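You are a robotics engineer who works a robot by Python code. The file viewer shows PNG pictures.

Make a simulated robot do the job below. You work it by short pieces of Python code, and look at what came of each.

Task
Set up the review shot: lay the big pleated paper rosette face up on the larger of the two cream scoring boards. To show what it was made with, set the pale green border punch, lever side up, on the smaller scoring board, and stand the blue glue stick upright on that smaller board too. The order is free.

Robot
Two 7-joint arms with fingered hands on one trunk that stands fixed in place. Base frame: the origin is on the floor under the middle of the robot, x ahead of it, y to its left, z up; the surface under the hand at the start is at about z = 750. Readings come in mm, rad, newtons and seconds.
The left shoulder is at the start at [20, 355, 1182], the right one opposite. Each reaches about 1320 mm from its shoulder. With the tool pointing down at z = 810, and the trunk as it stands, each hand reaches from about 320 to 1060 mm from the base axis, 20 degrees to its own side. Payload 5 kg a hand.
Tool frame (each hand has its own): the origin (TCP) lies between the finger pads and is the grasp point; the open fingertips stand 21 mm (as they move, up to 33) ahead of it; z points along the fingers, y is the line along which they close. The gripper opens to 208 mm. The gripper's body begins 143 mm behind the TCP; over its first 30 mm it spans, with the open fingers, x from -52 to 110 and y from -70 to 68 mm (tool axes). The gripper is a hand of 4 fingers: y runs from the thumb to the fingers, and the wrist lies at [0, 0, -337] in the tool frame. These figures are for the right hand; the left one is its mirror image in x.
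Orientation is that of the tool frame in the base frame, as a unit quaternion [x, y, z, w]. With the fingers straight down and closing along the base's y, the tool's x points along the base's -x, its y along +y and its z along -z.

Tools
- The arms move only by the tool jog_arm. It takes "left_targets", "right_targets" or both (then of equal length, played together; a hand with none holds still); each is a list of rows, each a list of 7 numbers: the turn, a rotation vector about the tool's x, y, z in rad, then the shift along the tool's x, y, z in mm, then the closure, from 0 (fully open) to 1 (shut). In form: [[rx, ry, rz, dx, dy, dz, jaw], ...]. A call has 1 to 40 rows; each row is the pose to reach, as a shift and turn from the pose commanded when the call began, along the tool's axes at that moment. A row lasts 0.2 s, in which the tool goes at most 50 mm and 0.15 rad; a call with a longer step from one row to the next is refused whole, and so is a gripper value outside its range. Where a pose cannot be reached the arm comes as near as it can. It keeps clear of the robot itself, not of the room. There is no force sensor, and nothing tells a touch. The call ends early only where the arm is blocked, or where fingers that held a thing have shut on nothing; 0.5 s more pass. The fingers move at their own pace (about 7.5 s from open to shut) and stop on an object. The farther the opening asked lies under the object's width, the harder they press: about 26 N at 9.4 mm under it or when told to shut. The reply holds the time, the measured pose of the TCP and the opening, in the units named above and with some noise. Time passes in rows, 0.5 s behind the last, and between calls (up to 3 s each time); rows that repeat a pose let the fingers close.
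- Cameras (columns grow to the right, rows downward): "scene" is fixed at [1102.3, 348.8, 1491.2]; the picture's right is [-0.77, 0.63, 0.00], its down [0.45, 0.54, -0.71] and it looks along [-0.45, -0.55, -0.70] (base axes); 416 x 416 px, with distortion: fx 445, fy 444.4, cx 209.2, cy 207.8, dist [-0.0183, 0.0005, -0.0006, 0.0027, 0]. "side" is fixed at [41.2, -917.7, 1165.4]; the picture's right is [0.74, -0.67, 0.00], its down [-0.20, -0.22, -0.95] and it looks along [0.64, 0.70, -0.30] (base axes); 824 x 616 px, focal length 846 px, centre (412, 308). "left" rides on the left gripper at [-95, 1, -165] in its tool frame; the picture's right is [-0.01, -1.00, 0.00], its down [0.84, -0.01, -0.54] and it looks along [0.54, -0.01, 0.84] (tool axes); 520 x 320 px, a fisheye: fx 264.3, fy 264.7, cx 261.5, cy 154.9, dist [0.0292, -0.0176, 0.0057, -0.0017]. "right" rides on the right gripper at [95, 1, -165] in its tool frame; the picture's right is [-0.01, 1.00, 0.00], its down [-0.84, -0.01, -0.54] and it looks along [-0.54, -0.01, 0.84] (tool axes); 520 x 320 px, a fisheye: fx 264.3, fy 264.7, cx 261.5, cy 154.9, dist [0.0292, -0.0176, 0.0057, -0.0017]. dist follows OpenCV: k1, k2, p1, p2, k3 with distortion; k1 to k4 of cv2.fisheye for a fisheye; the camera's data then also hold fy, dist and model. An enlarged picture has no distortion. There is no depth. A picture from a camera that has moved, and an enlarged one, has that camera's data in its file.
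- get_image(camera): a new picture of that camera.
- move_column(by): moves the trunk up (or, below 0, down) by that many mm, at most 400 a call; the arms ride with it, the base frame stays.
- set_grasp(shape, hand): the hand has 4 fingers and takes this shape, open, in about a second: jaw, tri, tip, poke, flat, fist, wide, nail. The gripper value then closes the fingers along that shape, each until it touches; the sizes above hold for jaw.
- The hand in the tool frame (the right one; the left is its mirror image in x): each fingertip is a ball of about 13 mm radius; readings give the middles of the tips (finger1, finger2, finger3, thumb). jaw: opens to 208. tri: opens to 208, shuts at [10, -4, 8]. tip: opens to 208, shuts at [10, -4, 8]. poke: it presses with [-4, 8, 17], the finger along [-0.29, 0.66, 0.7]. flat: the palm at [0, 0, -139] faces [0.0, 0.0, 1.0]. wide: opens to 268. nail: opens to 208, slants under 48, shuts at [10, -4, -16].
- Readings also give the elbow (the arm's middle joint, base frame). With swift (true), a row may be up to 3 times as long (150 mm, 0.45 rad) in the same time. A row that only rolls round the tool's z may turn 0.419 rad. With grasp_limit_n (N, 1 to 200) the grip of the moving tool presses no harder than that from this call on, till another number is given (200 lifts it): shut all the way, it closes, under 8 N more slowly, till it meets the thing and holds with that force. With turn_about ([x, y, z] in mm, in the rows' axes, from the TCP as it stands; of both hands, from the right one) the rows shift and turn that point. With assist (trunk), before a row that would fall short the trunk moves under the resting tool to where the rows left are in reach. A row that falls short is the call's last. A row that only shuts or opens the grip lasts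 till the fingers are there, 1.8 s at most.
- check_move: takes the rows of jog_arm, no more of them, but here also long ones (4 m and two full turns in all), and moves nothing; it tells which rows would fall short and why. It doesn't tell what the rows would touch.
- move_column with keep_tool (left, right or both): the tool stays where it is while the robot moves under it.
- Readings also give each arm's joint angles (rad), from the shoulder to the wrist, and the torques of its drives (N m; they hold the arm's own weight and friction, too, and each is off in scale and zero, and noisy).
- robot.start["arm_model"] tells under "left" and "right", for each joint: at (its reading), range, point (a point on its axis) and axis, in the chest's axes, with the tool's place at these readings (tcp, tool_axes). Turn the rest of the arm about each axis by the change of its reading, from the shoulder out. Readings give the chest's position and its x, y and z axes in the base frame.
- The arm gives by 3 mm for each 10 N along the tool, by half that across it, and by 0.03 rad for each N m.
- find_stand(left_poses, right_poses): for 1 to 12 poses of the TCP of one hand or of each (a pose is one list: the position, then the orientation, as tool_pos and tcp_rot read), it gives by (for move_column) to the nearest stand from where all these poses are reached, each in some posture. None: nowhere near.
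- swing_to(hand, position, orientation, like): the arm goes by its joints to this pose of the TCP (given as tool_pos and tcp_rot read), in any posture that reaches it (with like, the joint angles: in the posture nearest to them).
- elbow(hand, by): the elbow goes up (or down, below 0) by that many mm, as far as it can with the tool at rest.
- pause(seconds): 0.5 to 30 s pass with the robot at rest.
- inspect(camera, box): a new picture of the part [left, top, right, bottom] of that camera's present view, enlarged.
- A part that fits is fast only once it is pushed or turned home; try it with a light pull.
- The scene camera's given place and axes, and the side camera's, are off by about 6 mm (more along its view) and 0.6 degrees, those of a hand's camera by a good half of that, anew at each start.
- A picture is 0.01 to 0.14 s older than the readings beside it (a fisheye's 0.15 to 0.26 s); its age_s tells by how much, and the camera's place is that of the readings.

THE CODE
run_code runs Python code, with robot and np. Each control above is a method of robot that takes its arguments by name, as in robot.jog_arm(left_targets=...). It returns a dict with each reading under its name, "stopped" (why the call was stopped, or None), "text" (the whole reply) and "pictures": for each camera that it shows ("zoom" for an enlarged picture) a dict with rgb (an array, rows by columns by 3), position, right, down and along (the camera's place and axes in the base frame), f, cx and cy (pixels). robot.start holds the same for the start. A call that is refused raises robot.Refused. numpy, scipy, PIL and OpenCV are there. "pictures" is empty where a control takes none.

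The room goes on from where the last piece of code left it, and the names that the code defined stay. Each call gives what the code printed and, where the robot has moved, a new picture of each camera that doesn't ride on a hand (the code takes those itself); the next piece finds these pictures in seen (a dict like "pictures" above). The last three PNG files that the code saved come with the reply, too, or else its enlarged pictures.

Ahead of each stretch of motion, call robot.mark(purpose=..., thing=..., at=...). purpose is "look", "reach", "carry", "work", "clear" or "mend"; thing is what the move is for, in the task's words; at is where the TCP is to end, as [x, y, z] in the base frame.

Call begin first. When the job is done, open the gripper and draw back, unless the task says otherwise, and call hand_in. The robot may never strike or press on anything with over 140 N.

Request:
begin()

```text
The code runs in /workdir/runs/start0.
clock: 0.0
left_tool_pos: [665.1, 114.9, 1052.7]
left_tcp_rot: [0.107, 0.994, 0.0, 0.0]
left_grip_width: 207.7
left_shape: jaw
left_fingertips: [[-29.7, 117.1, 8.1], [29.1, 117.1, 8.2], [29.1, -117.6, 8.3], [-28.9, -116.9, 8.0]]
left_joint angles: [1.714, 0.429, -1.346, 1.655, -1.414, 1.841, -0.524]
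left_joint torques: [57.65, 2.74, 31.36, -9.63, -0.35, -0.63, 0.26]
left_elbow: [492.3, 531.4, 1258.5]
right_tool_pos: [664.2, -407.7, 983.7]
right_tcp_rot: [0.107, 0.994, -0.001, -0.001]
right_grip_width: 208.1
right_shape: jaw
right_fingertips: [[29.1, 115.6, 9.3], [-29.0, 116.5, 9.0], [-28.7, -116.7, 9.4], [29.6, -117.5, 7.1]]
right_joint angles: [1.625, 0.932, -1.361, 1.822, -1.475, 1.806, 2.691]
right_joint torques: [67.67, -1.92, 32.81, -3.53, -0.13, 0.23, -0.14]
right_elbow: [350.9, -742.1, 1204.3]
trunk travel left (down, up): [-560.0, 61.0]
chest position: [0.6, 0.3, 1181.8]
chest axes: [[1.0, 0.0, -0.0012], [0.0, 1.0, 0.0], [0.0012, 0.0, 1.0]]
at 0 s; pictures: scene, side
```

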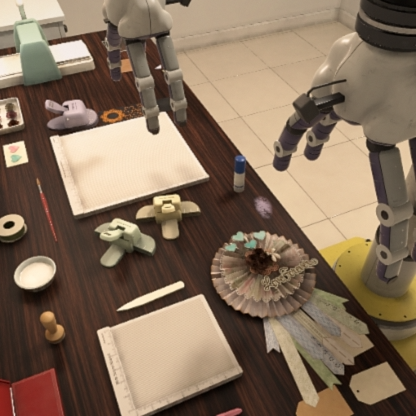

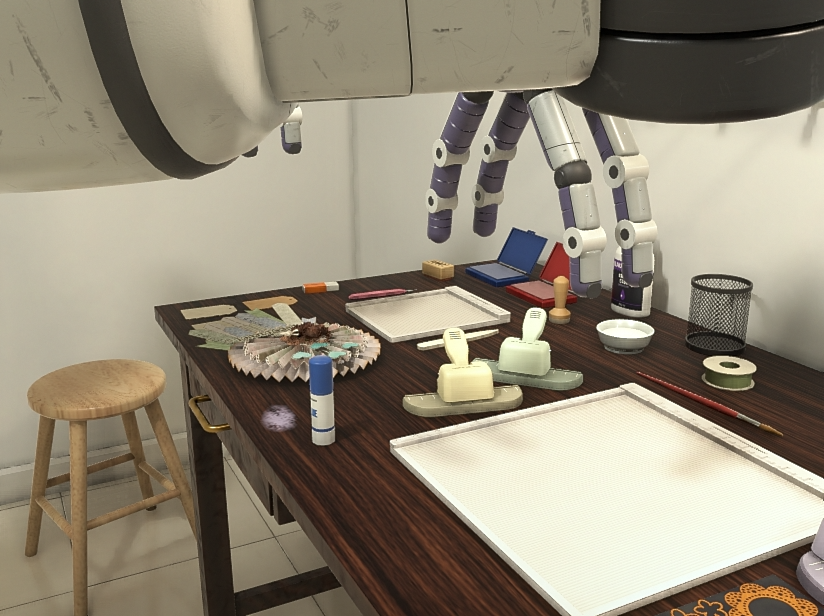

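```python
from PIL import Image
import cv2, json
print(robot.start.keys())
for k,v in robot.start['pictures'].items():
    print(k,{a:b for a,b in v.items() if a!='rgb'})
print(robot.start['arm_model'])
r1=robot.inspect(camera='scene',box=[190,210,400,416])
r2=robot.inspect(camera='scene',box=[80,140,260,320])
r3=robot.inspect(camera='side',box=[170,270,400,460])
for r in (r1,r2,r3):
    print({a:(b if a!='rgb' else b.shape) for a,b in r['pictures']['zoom'].items()})
```

```text
dict_keys(['stopped', 'text', 'clock', 'left_tool_pos', 'left_tcp_rot', 'left_grip_width', 'left_shape', 'left_fingertips', 'left_joint angles', 'left_joint torques', 'left_elbow', 'right_tool_pos', 'right_tcp_rot', 'right_grip_width', 'right_shape', 'right_fingertips', 'right_joint angles', 'right_joint torques', 'right_elbow', 'trunk travel left (down, up)', 'chest position', 'chest axes', 'pictures', 'arm_model'])
scene {'position': array([1102.3,  348.8, 1491.2]), 'right': array([-0.7727,  0.6347,  0.    ]), 'down': array([ 0.4459,  0.5428, -0.7117]), 'along': array([-0.4517, -0.55  , -0.7025]), 'f': 445.0, 'cx': 209.2, 'cy': 207.8, 'fy': 444.4, 'dist': array([-0.0183,  0.0005, -0.0006,  0.0027,  0.    ]), 'model': 'radial', 'age_s': 0.024}
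right {'position': array([ 571.2, -385.2, 1149.7]), 'right': array([2.289e-01, 9.735e-01, 3.000e-04]), 'down': array([ 0.82  , -0.1929,  0.5389]), 'along': array([ 0.5247, -0.1231, -0.8424]), 'f': 264.3, 'cx': 261.5, 'cy': 154.9, 'fy': 264.7, 'dist': array([ 0.0292, -0.0176,  0.0057, -0.0017]), 'model': 'fisheye', 'age_s': 0.19}
left {'position': array([ 758.5,   97. , 1217.6]), 'right': array([-0.2005, -0.9797, -0.0011]), 'down': array([-0.8249,  0.1682,  0.5396]), 'along': array([-0.5284,  0.1092, -0.8419]), 'f': 264.3, 'cx': 261.5, 'cy': 154.9, 'fy': 264.7, 'dist': array([ 0.0292, -0.0176,  0.0057, -0.0017]), 'model': 'fisheye', 'age_s': 0.207}
side {'position': array([  41.2, -917.7, 1165.4]), 'right': array([ 0.7394, -0.6733,  0.    ]), 'down': array([-0.2046, -0.2247, -0.9527]), 'along': array([ 0.6414,  0.7044, -0.3039]), 'f': 846.2, 'cx': 412.0, 'cy': 308.0, 'age_s': 0.024}
{'left': {'at': [1.71356, 0.42848, -1.3453, 1.65457, -1.41337, 1.84062, -0.52412], 'range': [[-1.15192, 2.96706], [-0.40143, 2.56563], [-2.56563, 2.56563], [0.03491, 2.51327], [-2.86234, 2.86234], [-2.00713, 2.00713], [-3.00197, 3.00197]], 'point': [[20.0, 268.6, 0.0], [20.0, 355.3, 0.0], [157.7, 418.8, 19.8], [492.6, 534.1, 76.3], [571.1, 408.5, 122.2], [664.6, 114.8, 207.6], [664.7, 114.8, 152.6]], 'axis': [[0.0, -1.0, 0.0], [-0.1422, 0.0, 0.9898], [-0.9003, -0.4155, -0.1294], [0.2306, -0.2034, -0.9516], [-0.2924, 0.9182, -0.2671], [0.9528, 0.3037, 0.0012], [-0.0013, 0.0002, 1.0]], 'slides': [False, False, False, False, False, False, False], 'tcp': [665.0, 114.8, -129.5], 'tool_axes': [[-0.9769, 0.2139, -0.0013], [0.2139, 0.9769, 0.0001], [0.0013, -0.0002, -1.0]]}, 'right': {'at': [1.62543, 0.9327, -1.36205, 1.8216, -1.4755, 1.80624, 2.69095], 'range': [[-1.15192, 2.96706], [-0.40143, 2.56563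], [-2.56563, 2.56563], [0.03491, 2.51327], [-2.86234, 2.86234], [-2.00713, 2.00713], [-3.00197, 3.00197]], 'point': [[20.0, -268.6, 0.0], [20.0, -355.3, 0.0], [111.0, -478.1, 5.0], [351.9, -743.0, 25.8], [471.0, -651.6, 64.5], [663.4, -407.3, 139.4], [663.5, -407.3, 84.4]], 'axis': [[0.0, -1.0, 0.0], [0.0546, 0.0, -0.9985], [0.5947, -0.8033, 0.0325], [-0.2197, -0.1235, 0.9677], [0.6015, 0.7638, 0.234], [-0.7855, 0.6189, -0.0011], [0.0013, -0.0001, -1.0]], 'slides': [False, False, False, False, False, False, False], 'tcp': [663.8, -407.3, -197.8], 'tool_axes': [[-0.9766, 0.215, -0.0013], [0.215, 0.9766, 0.0002], [0.0013, -0.0001, -1.0]]}}
{'position': array([1102.3,  348.8, 1491.2]), 'right': array([-0.7727,  0.6347,  0.    ]), 'down': array([ 0.4459,  0.5428, -0.7117]), 'along': array([-0.4517, -0.55  , -0.7025]), 'f': 877.6, 'cx': 38.5, 'cy': -1.1, 'age_s': 0.024, 'rgb': (416, 416, 3)}
{'position': array([1102.3,  348.8, 1491.2]), 'right': array([-0.7727,  0.6347,  0.    ]), 'down': array([ 0.4459,  0.5428, -0.7117]), 'along': array([-0.4517, -0.55  , -0.7025]), 'f': 1022.6, 'cx': 298.9, 'cy': 156.4, 'age_s': 0.024, 'rgb': (416, 416, 3)}
{'position': array([  41.2, -917.7, 1165.4]), 'right': array([ 0.7394, -0.6733,  0.    ]), 'down': array([-0.2046, -0.2247, -0.9527]), 'along': array([ 0.6414,  0.7044, -0.3039]), 'f': 2743.5, 'cx': 823.7, 'cy': 123.2, 'age_s': 0.024, 'rgb': (616, 824, 3)}
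at 0 s; pictures: 002_zoom.png, 003_zoom.png, 004_zoom.png
```

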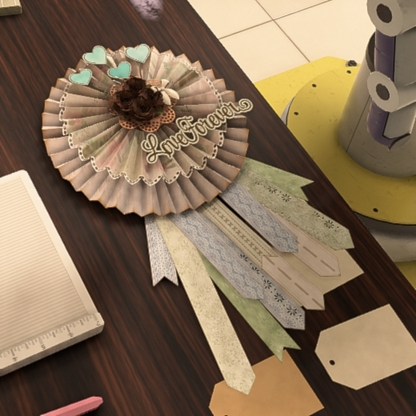

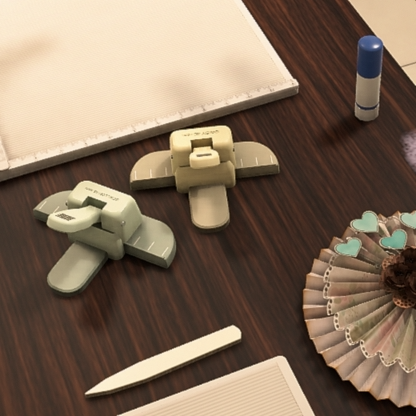

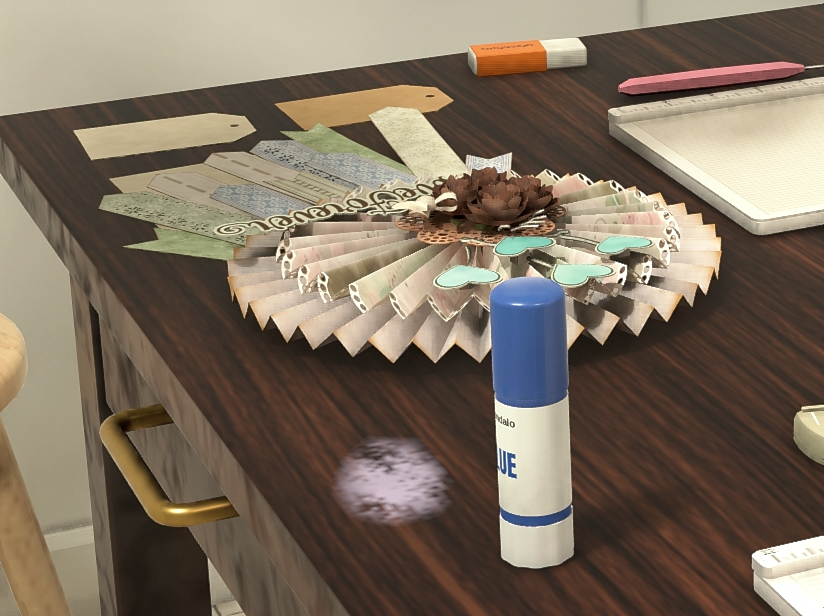

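```python
def save(p,name,s=1):
    im=Image.fromarray(np.asarray(p['rgb']).astype(np.uint8))
    if s!=1: im=im.resize((int(im.width*s),int(im.height*s)),Image.LANCZOS)
    im.save(name)
S0=robot.start['pictures']
save(S0['left'],'l0.png',2);save(S0['right'],'r0.png',2)
z4=robot.inspect(camera='side',box=[385,285,605,440])['pictures']['zoom']
save(z4,'z4.png')
z1,z2,z3=[r['pictures']['zoom'] for r in (r1,r2,r3)]
```

```text
at 0 s; pictures: l0.png, r0.png, z4.png
```

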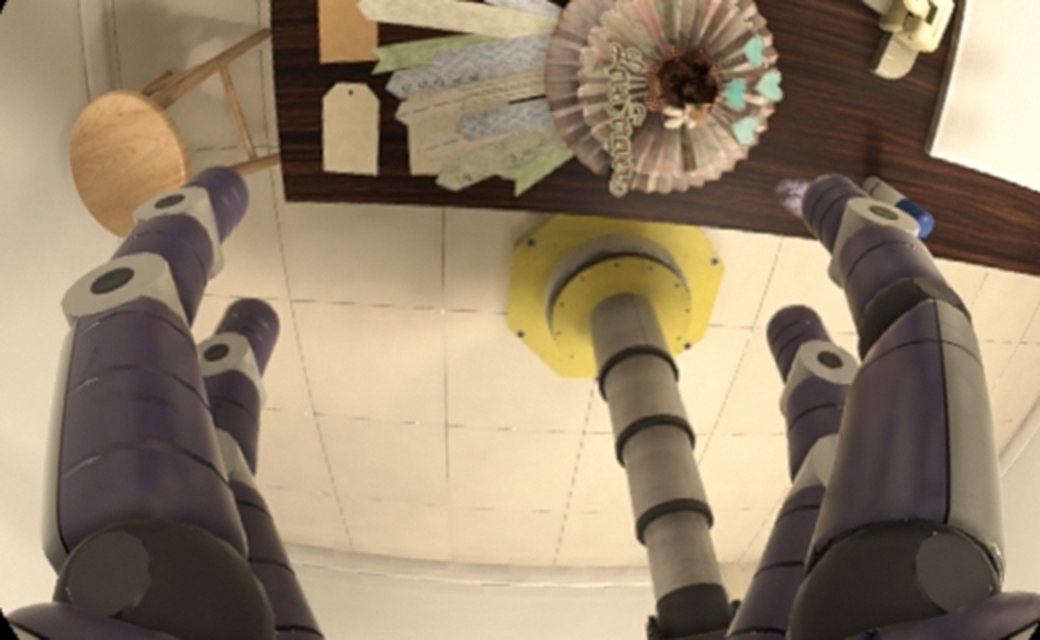

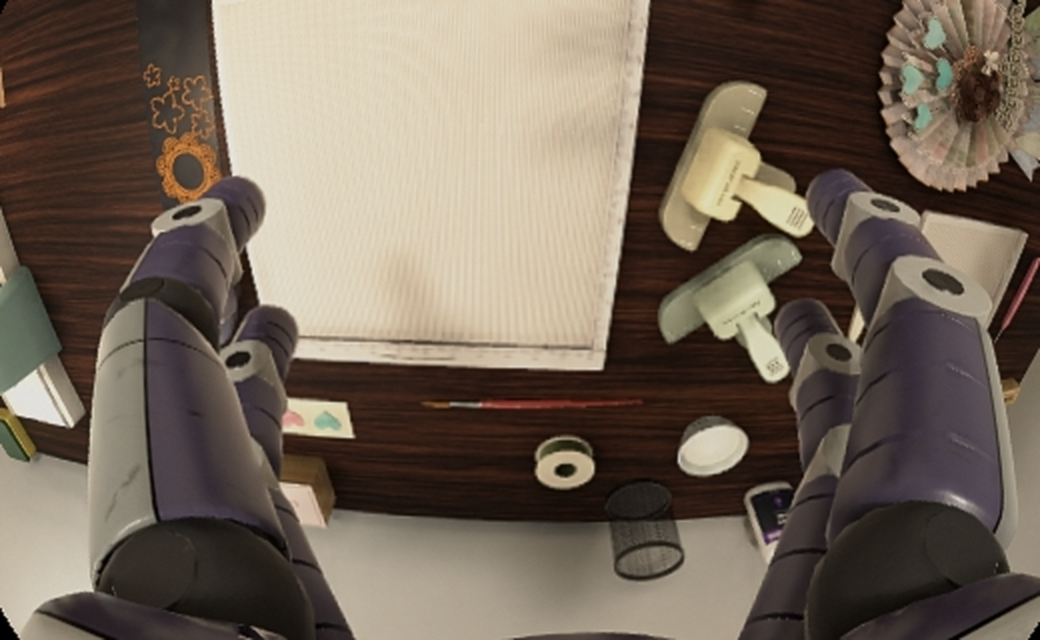

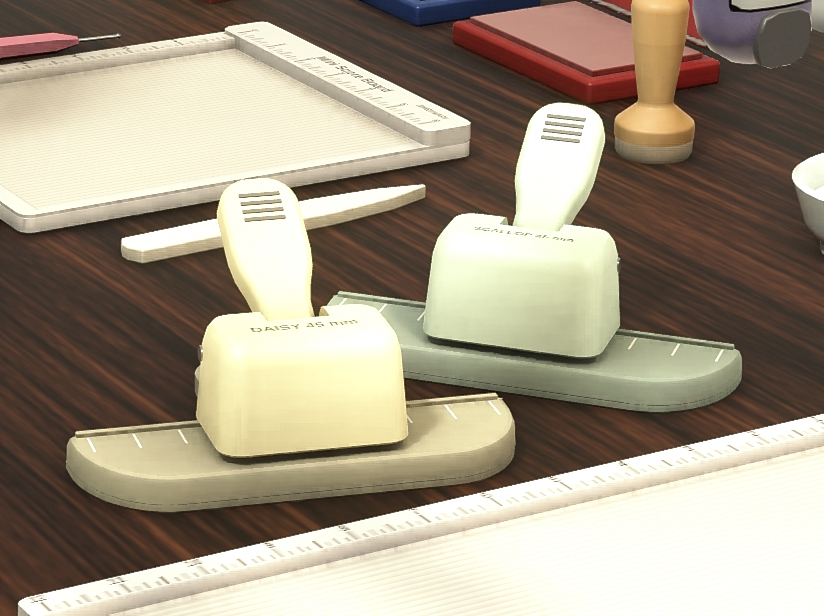

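```python
from scipy.spatial.transform import Rotation as Rot
def camR(p): return np.array([p['right'],p['down'],p['along']],float).T
def Kof(p): return np.array([[p['f'],0,p['cx']],[0,p.get('fy',p['f']),p['cy']],[0,0,1.]])
def ray(p,uv):
    uv=np.array(uv,float).reshape(-1,1,2)
    m=p.get('model')
    if m=='fisheye': n=cv2.fisheye.undistortPoints(uv,Kof(p),np.array(p['dist'],float)).reshape(-1,2)
    elif m=='radial': n=cv2.undistortPoints(uv,Kof(p),np.array(p['dist'],float)).reshape(-1,2)
    else: n=(uv.reshape(-1,2)-[p['cx'],p['cy']])/p['f']
    d=np.c_[n,np.ones(len(n))]@camR(p).T
    return d/np.linalg.norm(d,axis=1,keepdims=True)
def onz(p,uv,z):
    d=ray(p,uv);o=np.array(p['position'],float)
    return (o+d*((z-o[2])/d[:,2:3])).squeeze()
def proj(p,P):
    P=np.array(P,float).reshape(-1,3)
    c=(P-np.array(p['position']))@camR(p)
    m=p.get('model')
    if m=='fisheye':
        r=np.hypot(c[:,0],c[:,1]);th=np.arctan2(r,c[:,2]);k=p['dist']
        td=th*(1+k[0]*th**2+k[1]*th**4+k[2]*th**6+k[3]*th**8)
        n=c[:,:2]*(td/np.maximum(r,1e-9))[:,None]
        return n*[p['f'],p['fy']]+[p['cx'],p['cy']]
    if m=='radial':
        return cv2.projectPoints(c.reshape(-1,1,3),np.zeros(3),np.zeros(3),Kof(p),np.array(p['dist'],float))[0].reshape(-1,2)
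    return c[:,:2]/c[:,2:3]*p['f']+[p['cx'],p['cy']]
def tri(*obs):
    A=np.zeros((3,3));b=np.zeros(3);L=[]
    for p,uv in obs:
        d=ray(p,uv)[0];o=np.array(p['position'],float);M=np.eye(3)-np.outer(d,d);A+=M;b+=M@o;L.append((M,o))
    X=np.linalg.solve(A,b)
    return X.round(1),[round(float(np.linalg.norm(M@(X-o))),1) for M,o in L]
def ortho(p,z,x0,x1,y0,y1,s=1.0,grid=50):
    # picture: up = +x, left = +y
    xs=np.arange(x1,x0,-1/s);ys=np.arange(y1,y0,-1/s)
    X,Y=np.meshgrid(xs,ys,indexing='ij')
    uv=proj(p,np.c_[X.ravel(),Y.ravel(),np.full(X.size,z)]).astype(np.float32).reshape(*X.shape,2)
    im=cv2.remap(np.ascontiguousarray(p['rgb']).astype(np.uint8),uv[...,0],uv[...,1],cv2.INTER_CUBIC)
    if grid:
        ov=im.copy()
        for x in range(int(np.ceil(x0/grid)*grid),int(x1),grid):
            r=int(round((x1-x)*s));cv2.line(ov,(0,r),(im.shape[1],r),(0,255,255),1);
        for y in range(int(np.ceil(y0/grid)*grid),int(y1),grid):
            c=int(round((y1-y)*s));cv2.line(ov,(c,0),(c,im.shape[0]),(0,255,255),1)
        im=cv2.addWeighted(ov,.3,im,.7,0)
        for x in range(int(np.ceil(x0/grid)*grid),int(x1),grid):
            r=int(round((x1-x)*s));cv2.putText(im,str(x),(0,r),0,.35,(0,255,0),1)
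        for y in range(int(np.ceil(y0/grid)*grid),int(y1),grid):
            c=int(round((y1-y)*s));cv2.putText(im,str(y),(c,10),0,.35,(0,255,0),1)
    return im
Image.fromarray(ortho(S0['scene'],750,350,1150,-750,450,1)).save('o1.png')
Image.fromarray(ortho(S0['side'],750,350,1150,-750,450,1)).save('o2.png')
a=ortho(S0['left'],750,350,1150,-750,450,1);b=ortho(S0['right'],750,350,1150,-750,450,1)
b[:,:480]=a[:,:480]
Image.fromarray(b).save('o3.png')
```

```text
at 0 s; pictures: o1.png, o2.png, o3.png
```

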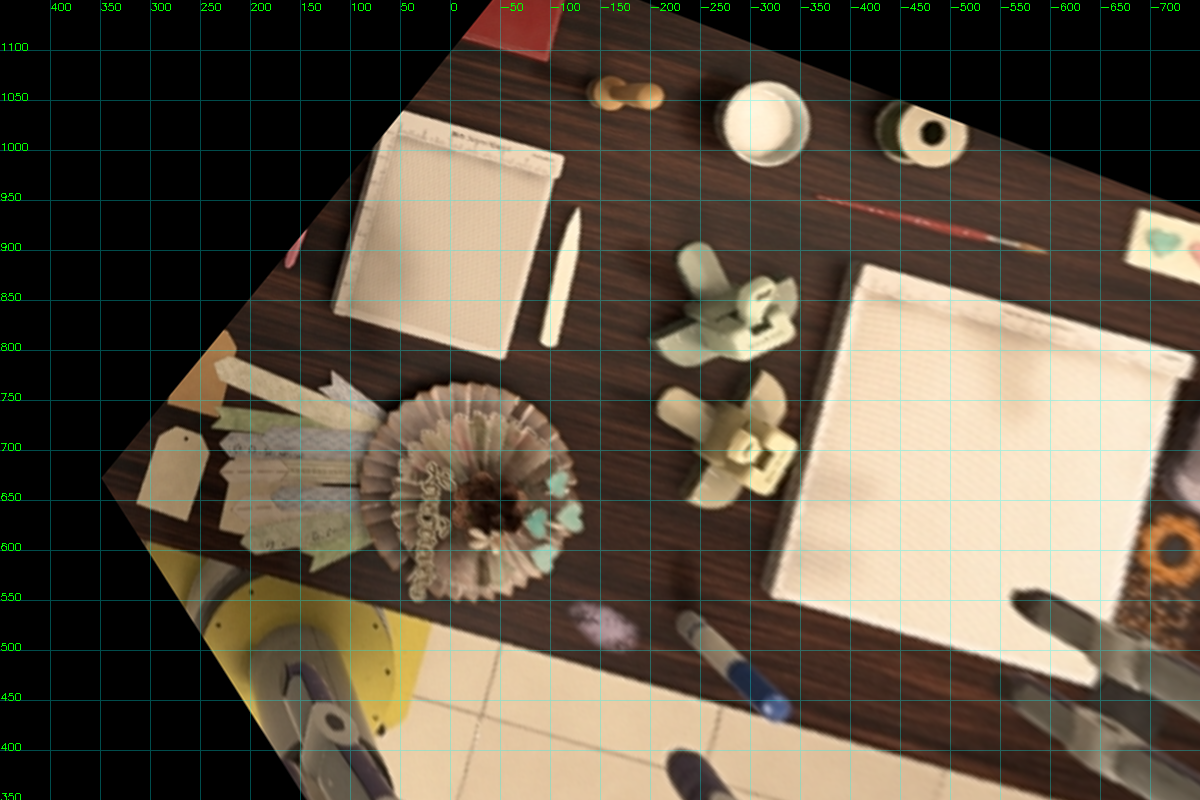

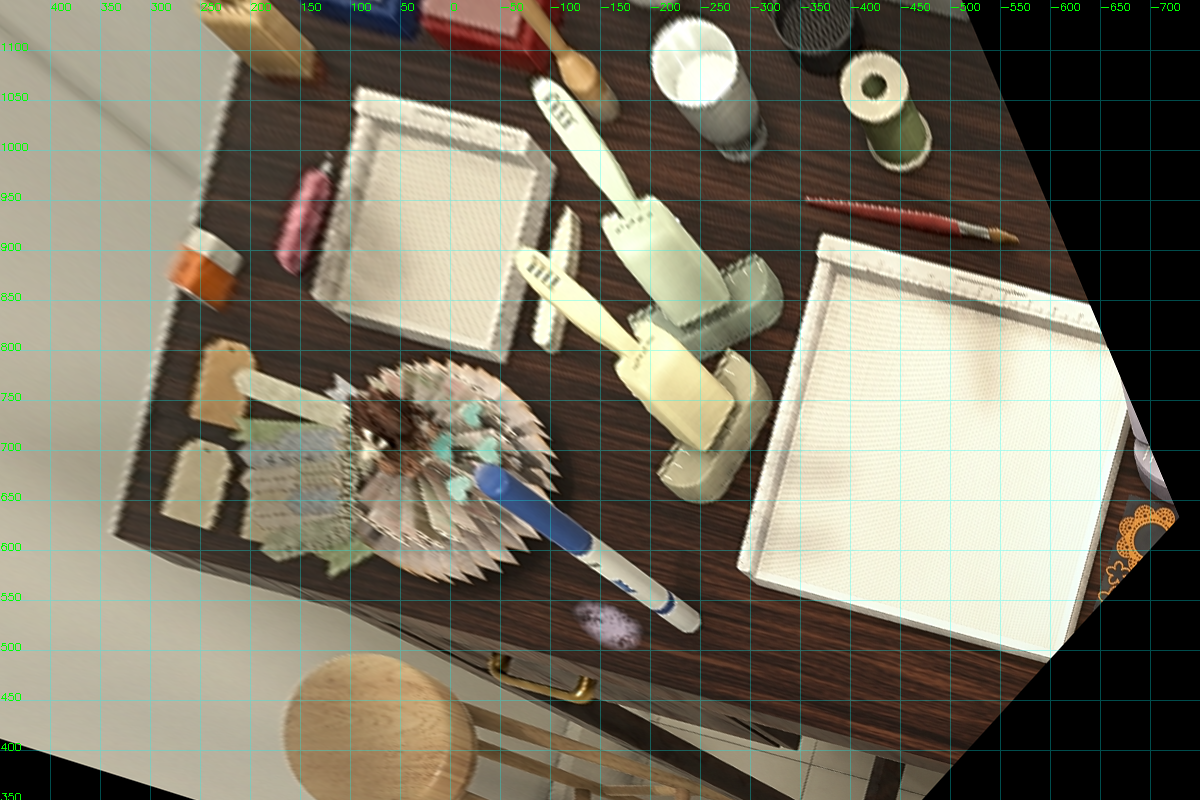

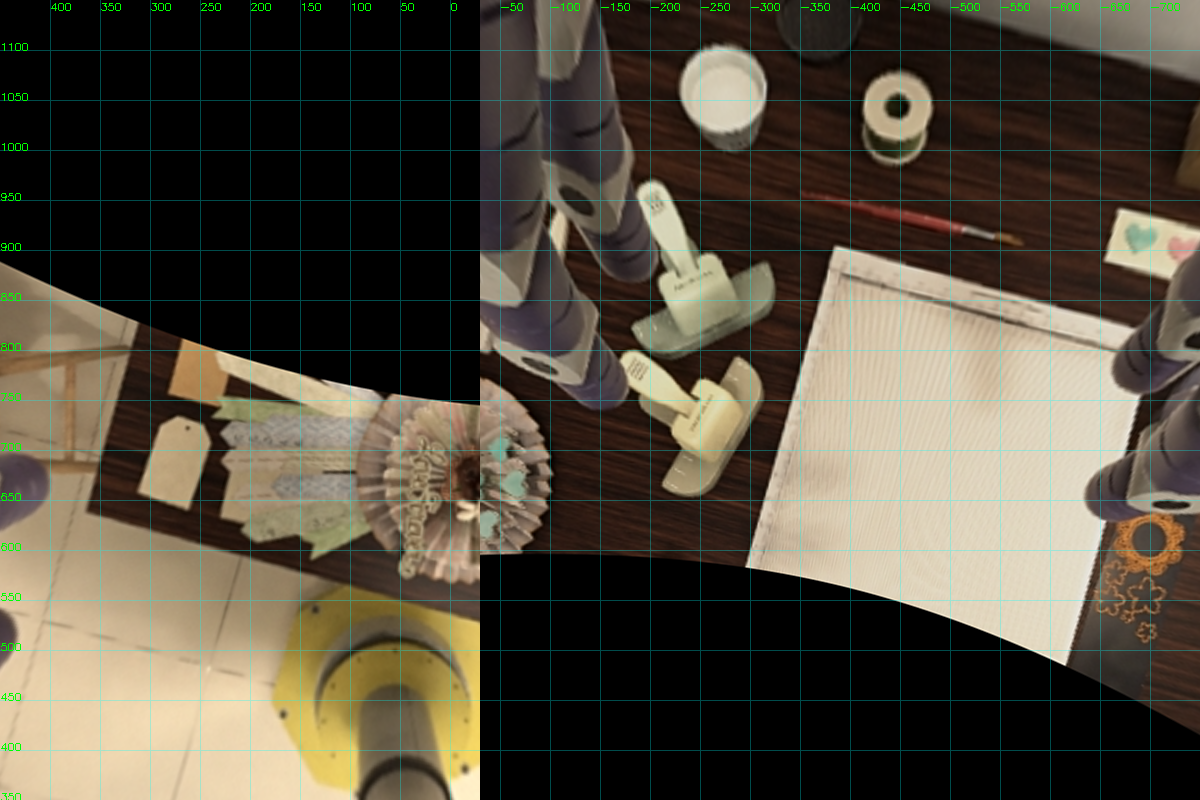

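```python
def zoom(cam,box,name=None,s=1):
    p=robot.inspect(camera=cam,box=box)['pictures']['zoom']
    if name: save(p,name,s)
    return p
z5=zoom('side',[220,305,390,400],'z5.png',1.5)
z6=zoom('left',[250,0,410,110],'z6.png',2)
z7=zoom('scene',[205,220,325,340],'z7.png',2)
```

```text
at 0 s; pictures: z5.png, z6.png, z7.png
```

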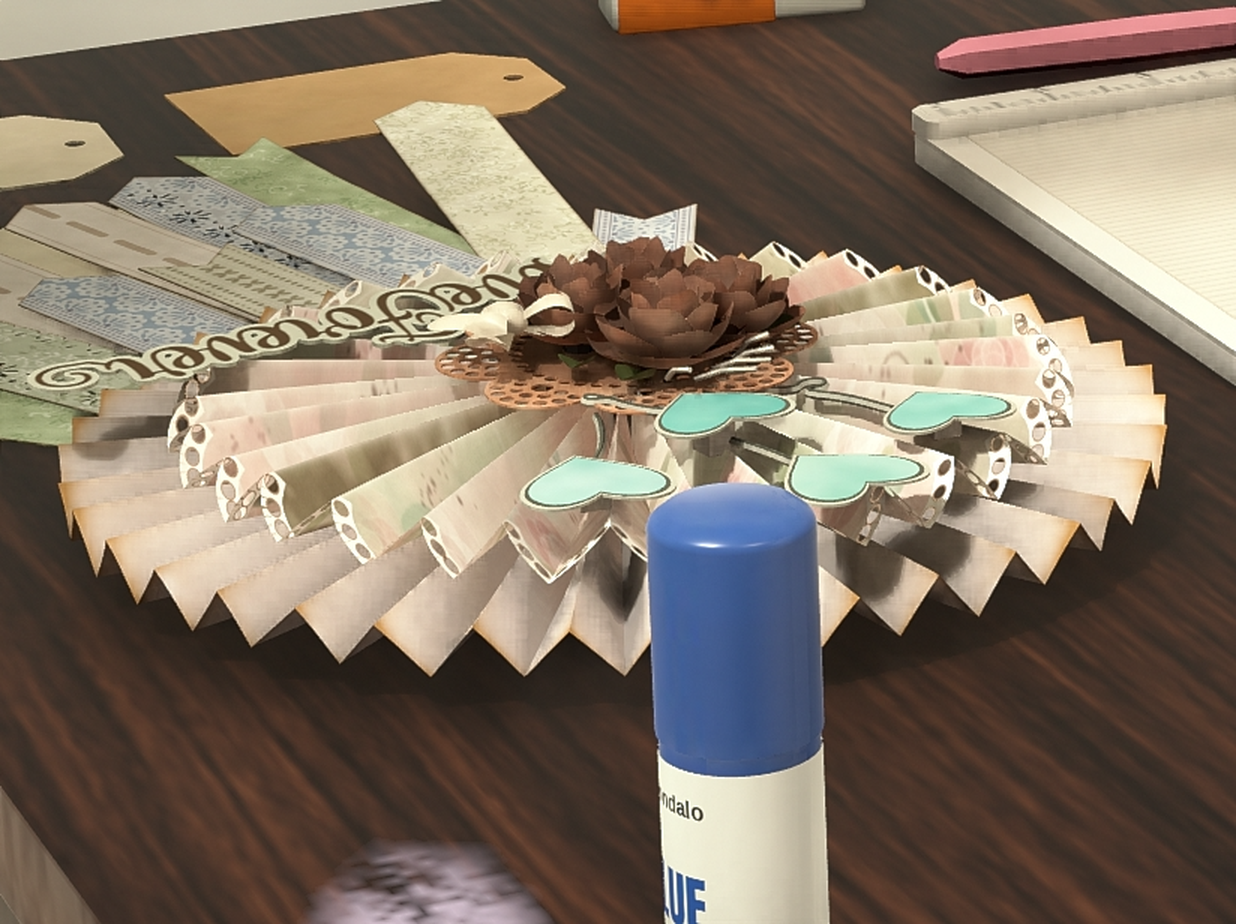

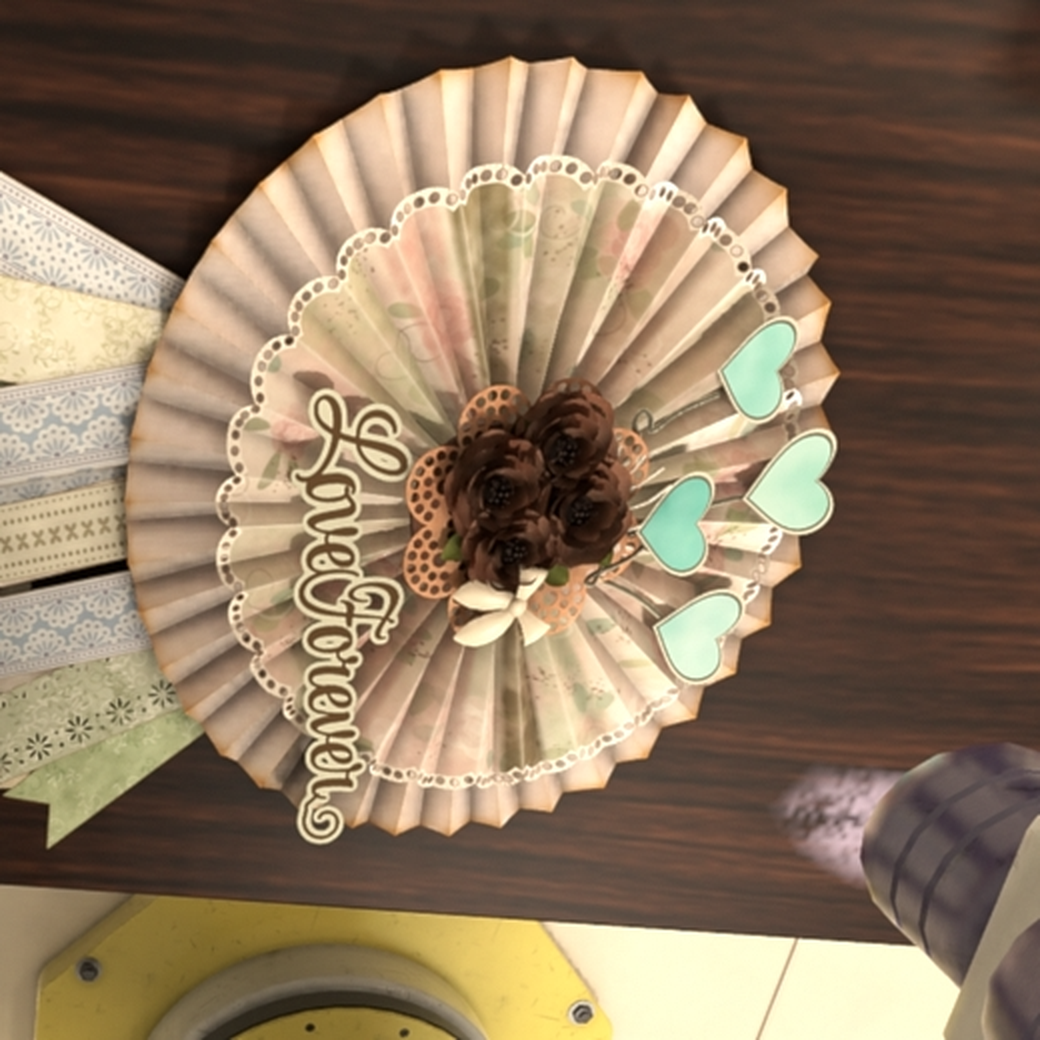

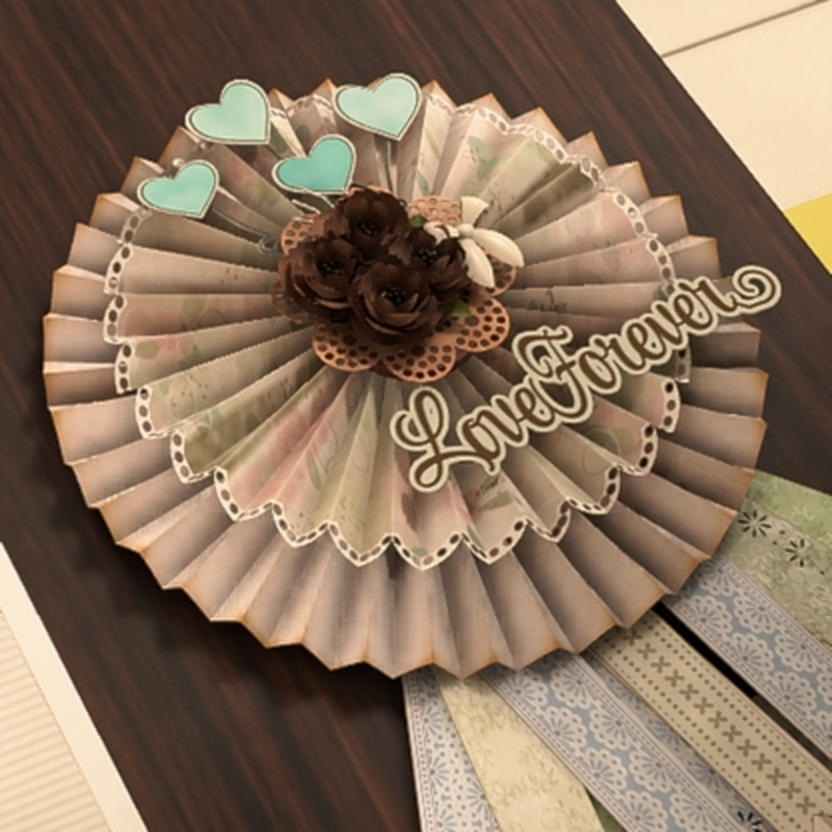

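```python
for z in (z5,z6,z7): print({a:(b if a!='rgb' else b.shape) for a,b in z.items()})
z8=zoom('right',[320,100,410,200],'z8.png',2)
z9=zoom('scene',[88,205,163,280],'z9.png',2)
z10=zoom('side',[460,295,600,400],'z10.png',1)
for z in (z8,z9,z10): print({a:(b if a!='rgb' else b.shape) for a,b in z.items()})
```

```text
{'position': array([  41.2, -917.7, 1165.4]), 'right': array([ 0.7394, -0.6733,  0.    ]), 'down': array([-0.2046, -0.2247, -0.9527]), 'along': array([ 0.6414,  0.7044, -0.3039]), 'f': 4101.7, 'cx': 930.6, 'cy': 92.3, 'age_s': 0.024, 'rgb': (616, 824, 3)}
{'position': array([ 758.5,   97. , 1217.6]), 'right': array([-0.2005, -0.9797, -0.0011]), 'down': array([-0.8249,  0.1682,  0.5396]), 'along': array([-0.5284,  0.1092, -0.8419]), 'f': 681.4, 'cx': 33.1, 'cy': 571.6, 'age_s': 0.207, 'rgb': (520, 520, 3)}
{'position': array([1102.3,  348.8, 1491.2]), 'right': array([-0.7727,  0.6347,  0.    ]), 'down': array([ 0.4459,  0.5428, -0.7117]), 'along': array([-0.4517, -0.55  , -0.7025]), 'f': 1536.7, 'cx': 15.4, 'cy': -42.2, 'age_s': 0.024, 'rgb': (416, 416, 3)}
{'position': array([ 571.2, -385.2, 1149.7]), 'right': array([2.289e-01, 9.735e-01, 3.000e-04]), 'down': array([ 0.82  , -0.1929,  0.5389]), 'along': array([ 0.5247, -0.1231, -0.8424]), 'f': 1223.4, 'cx': -265.0, 'cy': 285.8, 'age_s': 0.19, 'rgb': (520, 520, 3)}
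{'position': array([1102.3,  348.8, 1491.2]), 'right': array([-0.7727,  0.6347,  0.    ]), 'down': array([ 0.4459,  0.5428, -0.7117]), 'along': array([-0.4517, -0.55  , -0.7025]), 'f': 2451.4, 'cx': 670.7, 'cy': 15.7, 'age_s': 0.024, 'rgb': (416, 416, 3)}
{'position': array([  41.2, -917.7, 1165.4]), 'right': array([ 0.7394, -0.6733,  0.    ]), 'down': array([-0.2046, -0.2247, -0.9527]), 'along': array([ 0.6414,  0.7044, -0.3039]), 'f': 4964.5, 'cx': -280.3, 'cy': 76.3, 'age_s': 0.024, 'rgb': (616, 824, 3)}
at 0 s; pictures: z8.png, z9.png, z10.png
```

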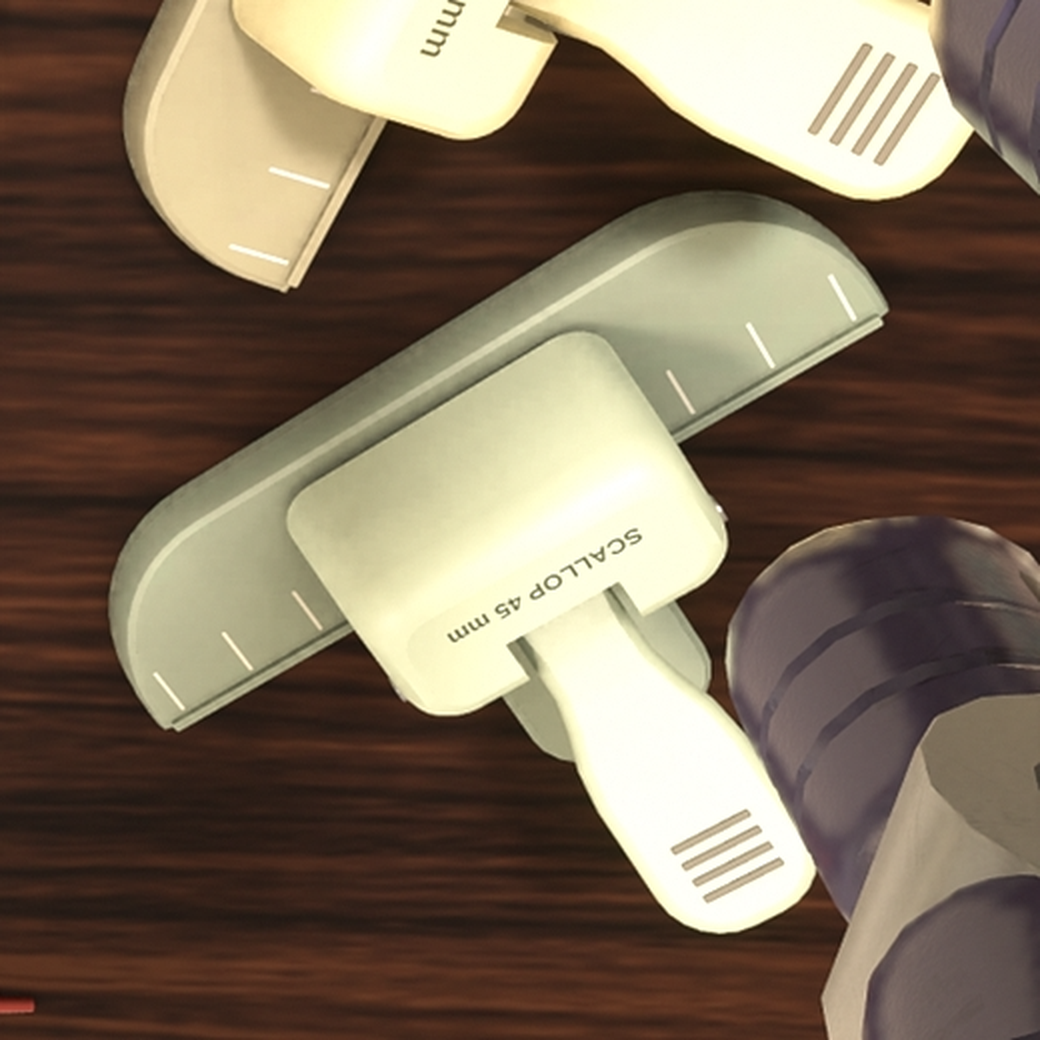

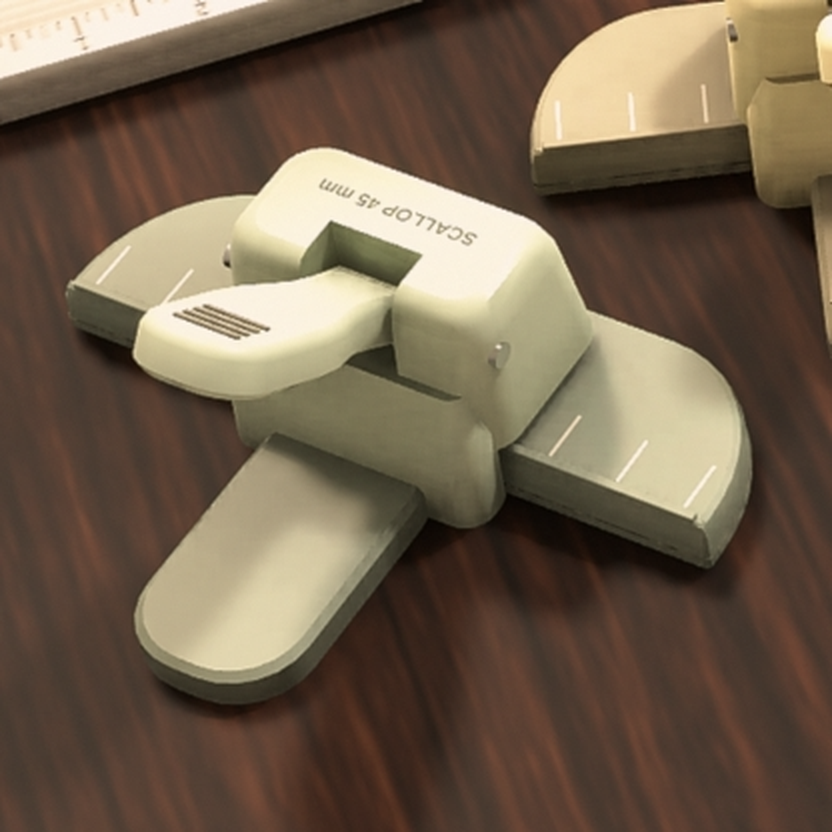

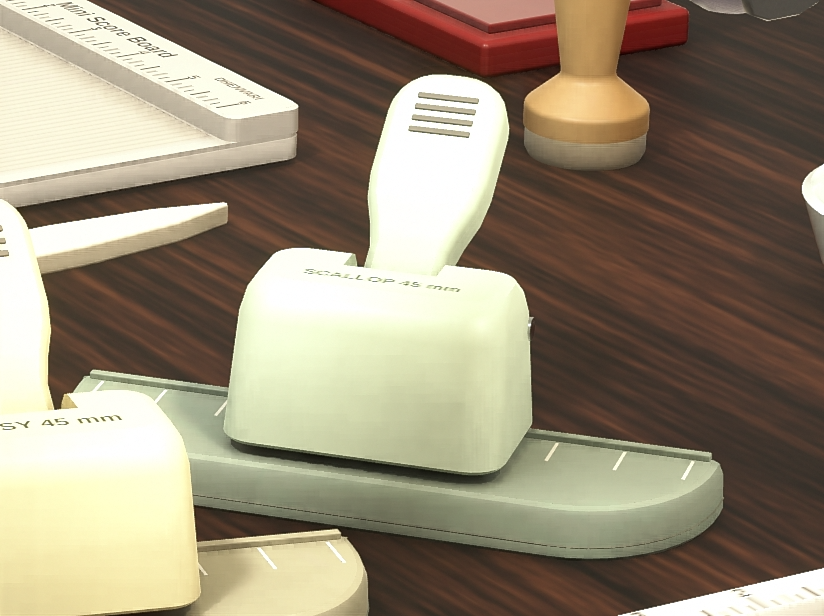

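```python
z11=zoom('side',[335,265,525,365],'z11.png',1.5)
z12=zoom('scene',[90,265,250,416],'z12.png',2)
z13=zoom('side',[150,275,320,360],'z13.png',1.5)
```

```text
at 0 s; pictures: z11.png, z12.png, z13.png
```

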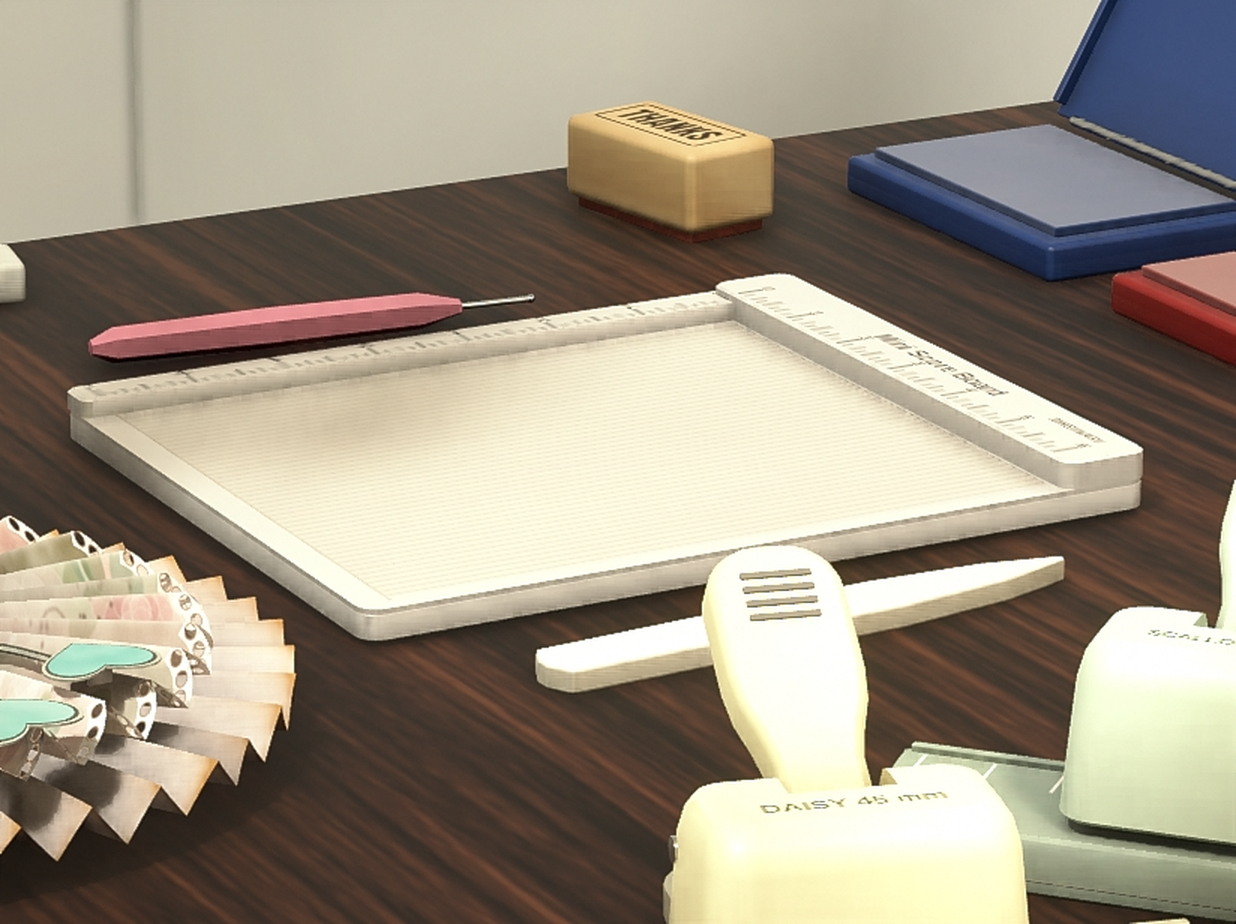

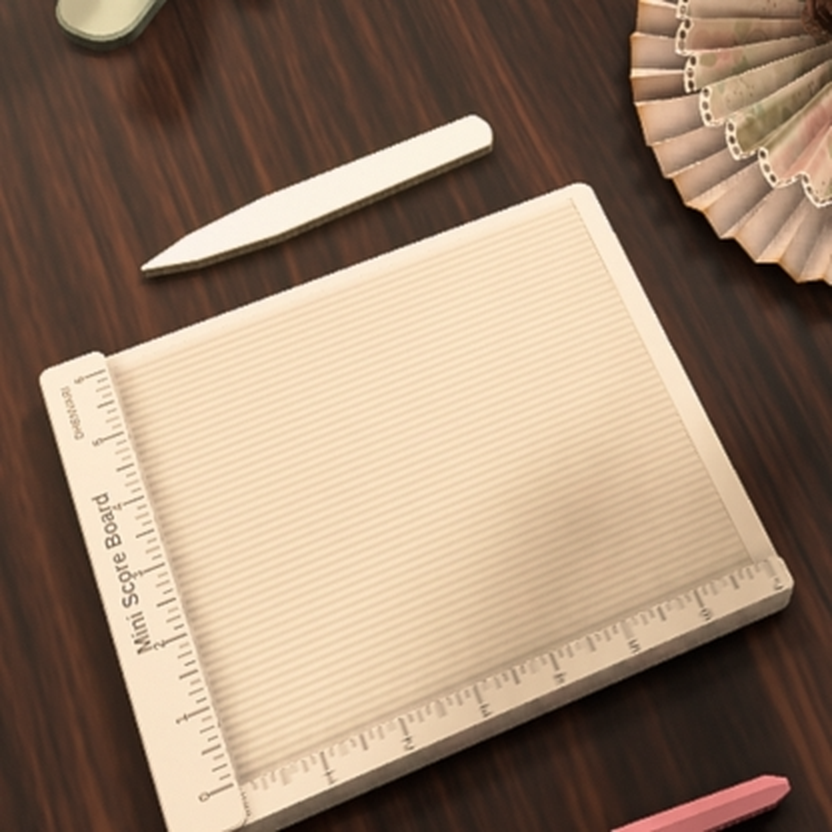

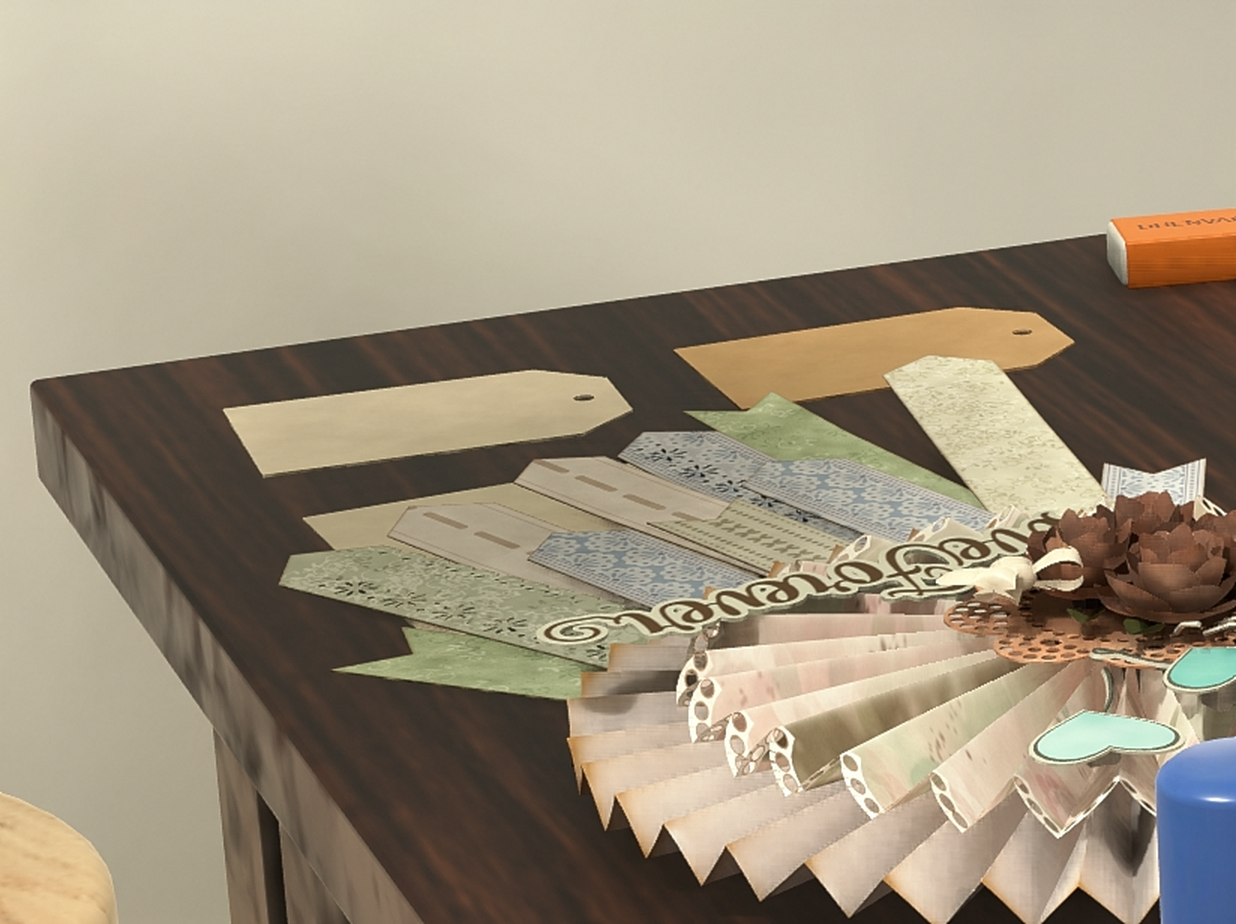

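```python
z14=zoom('scene',[260,280,416,416],'z14.png',2)
z15=zoom('left',[135,0,290,110],'z15.png',2)
z16=zoom('left',[400,0,520,130],'z16.png',2)
```

```text
at 0 s; pictures: z14.png, z15.png, z16.png
```

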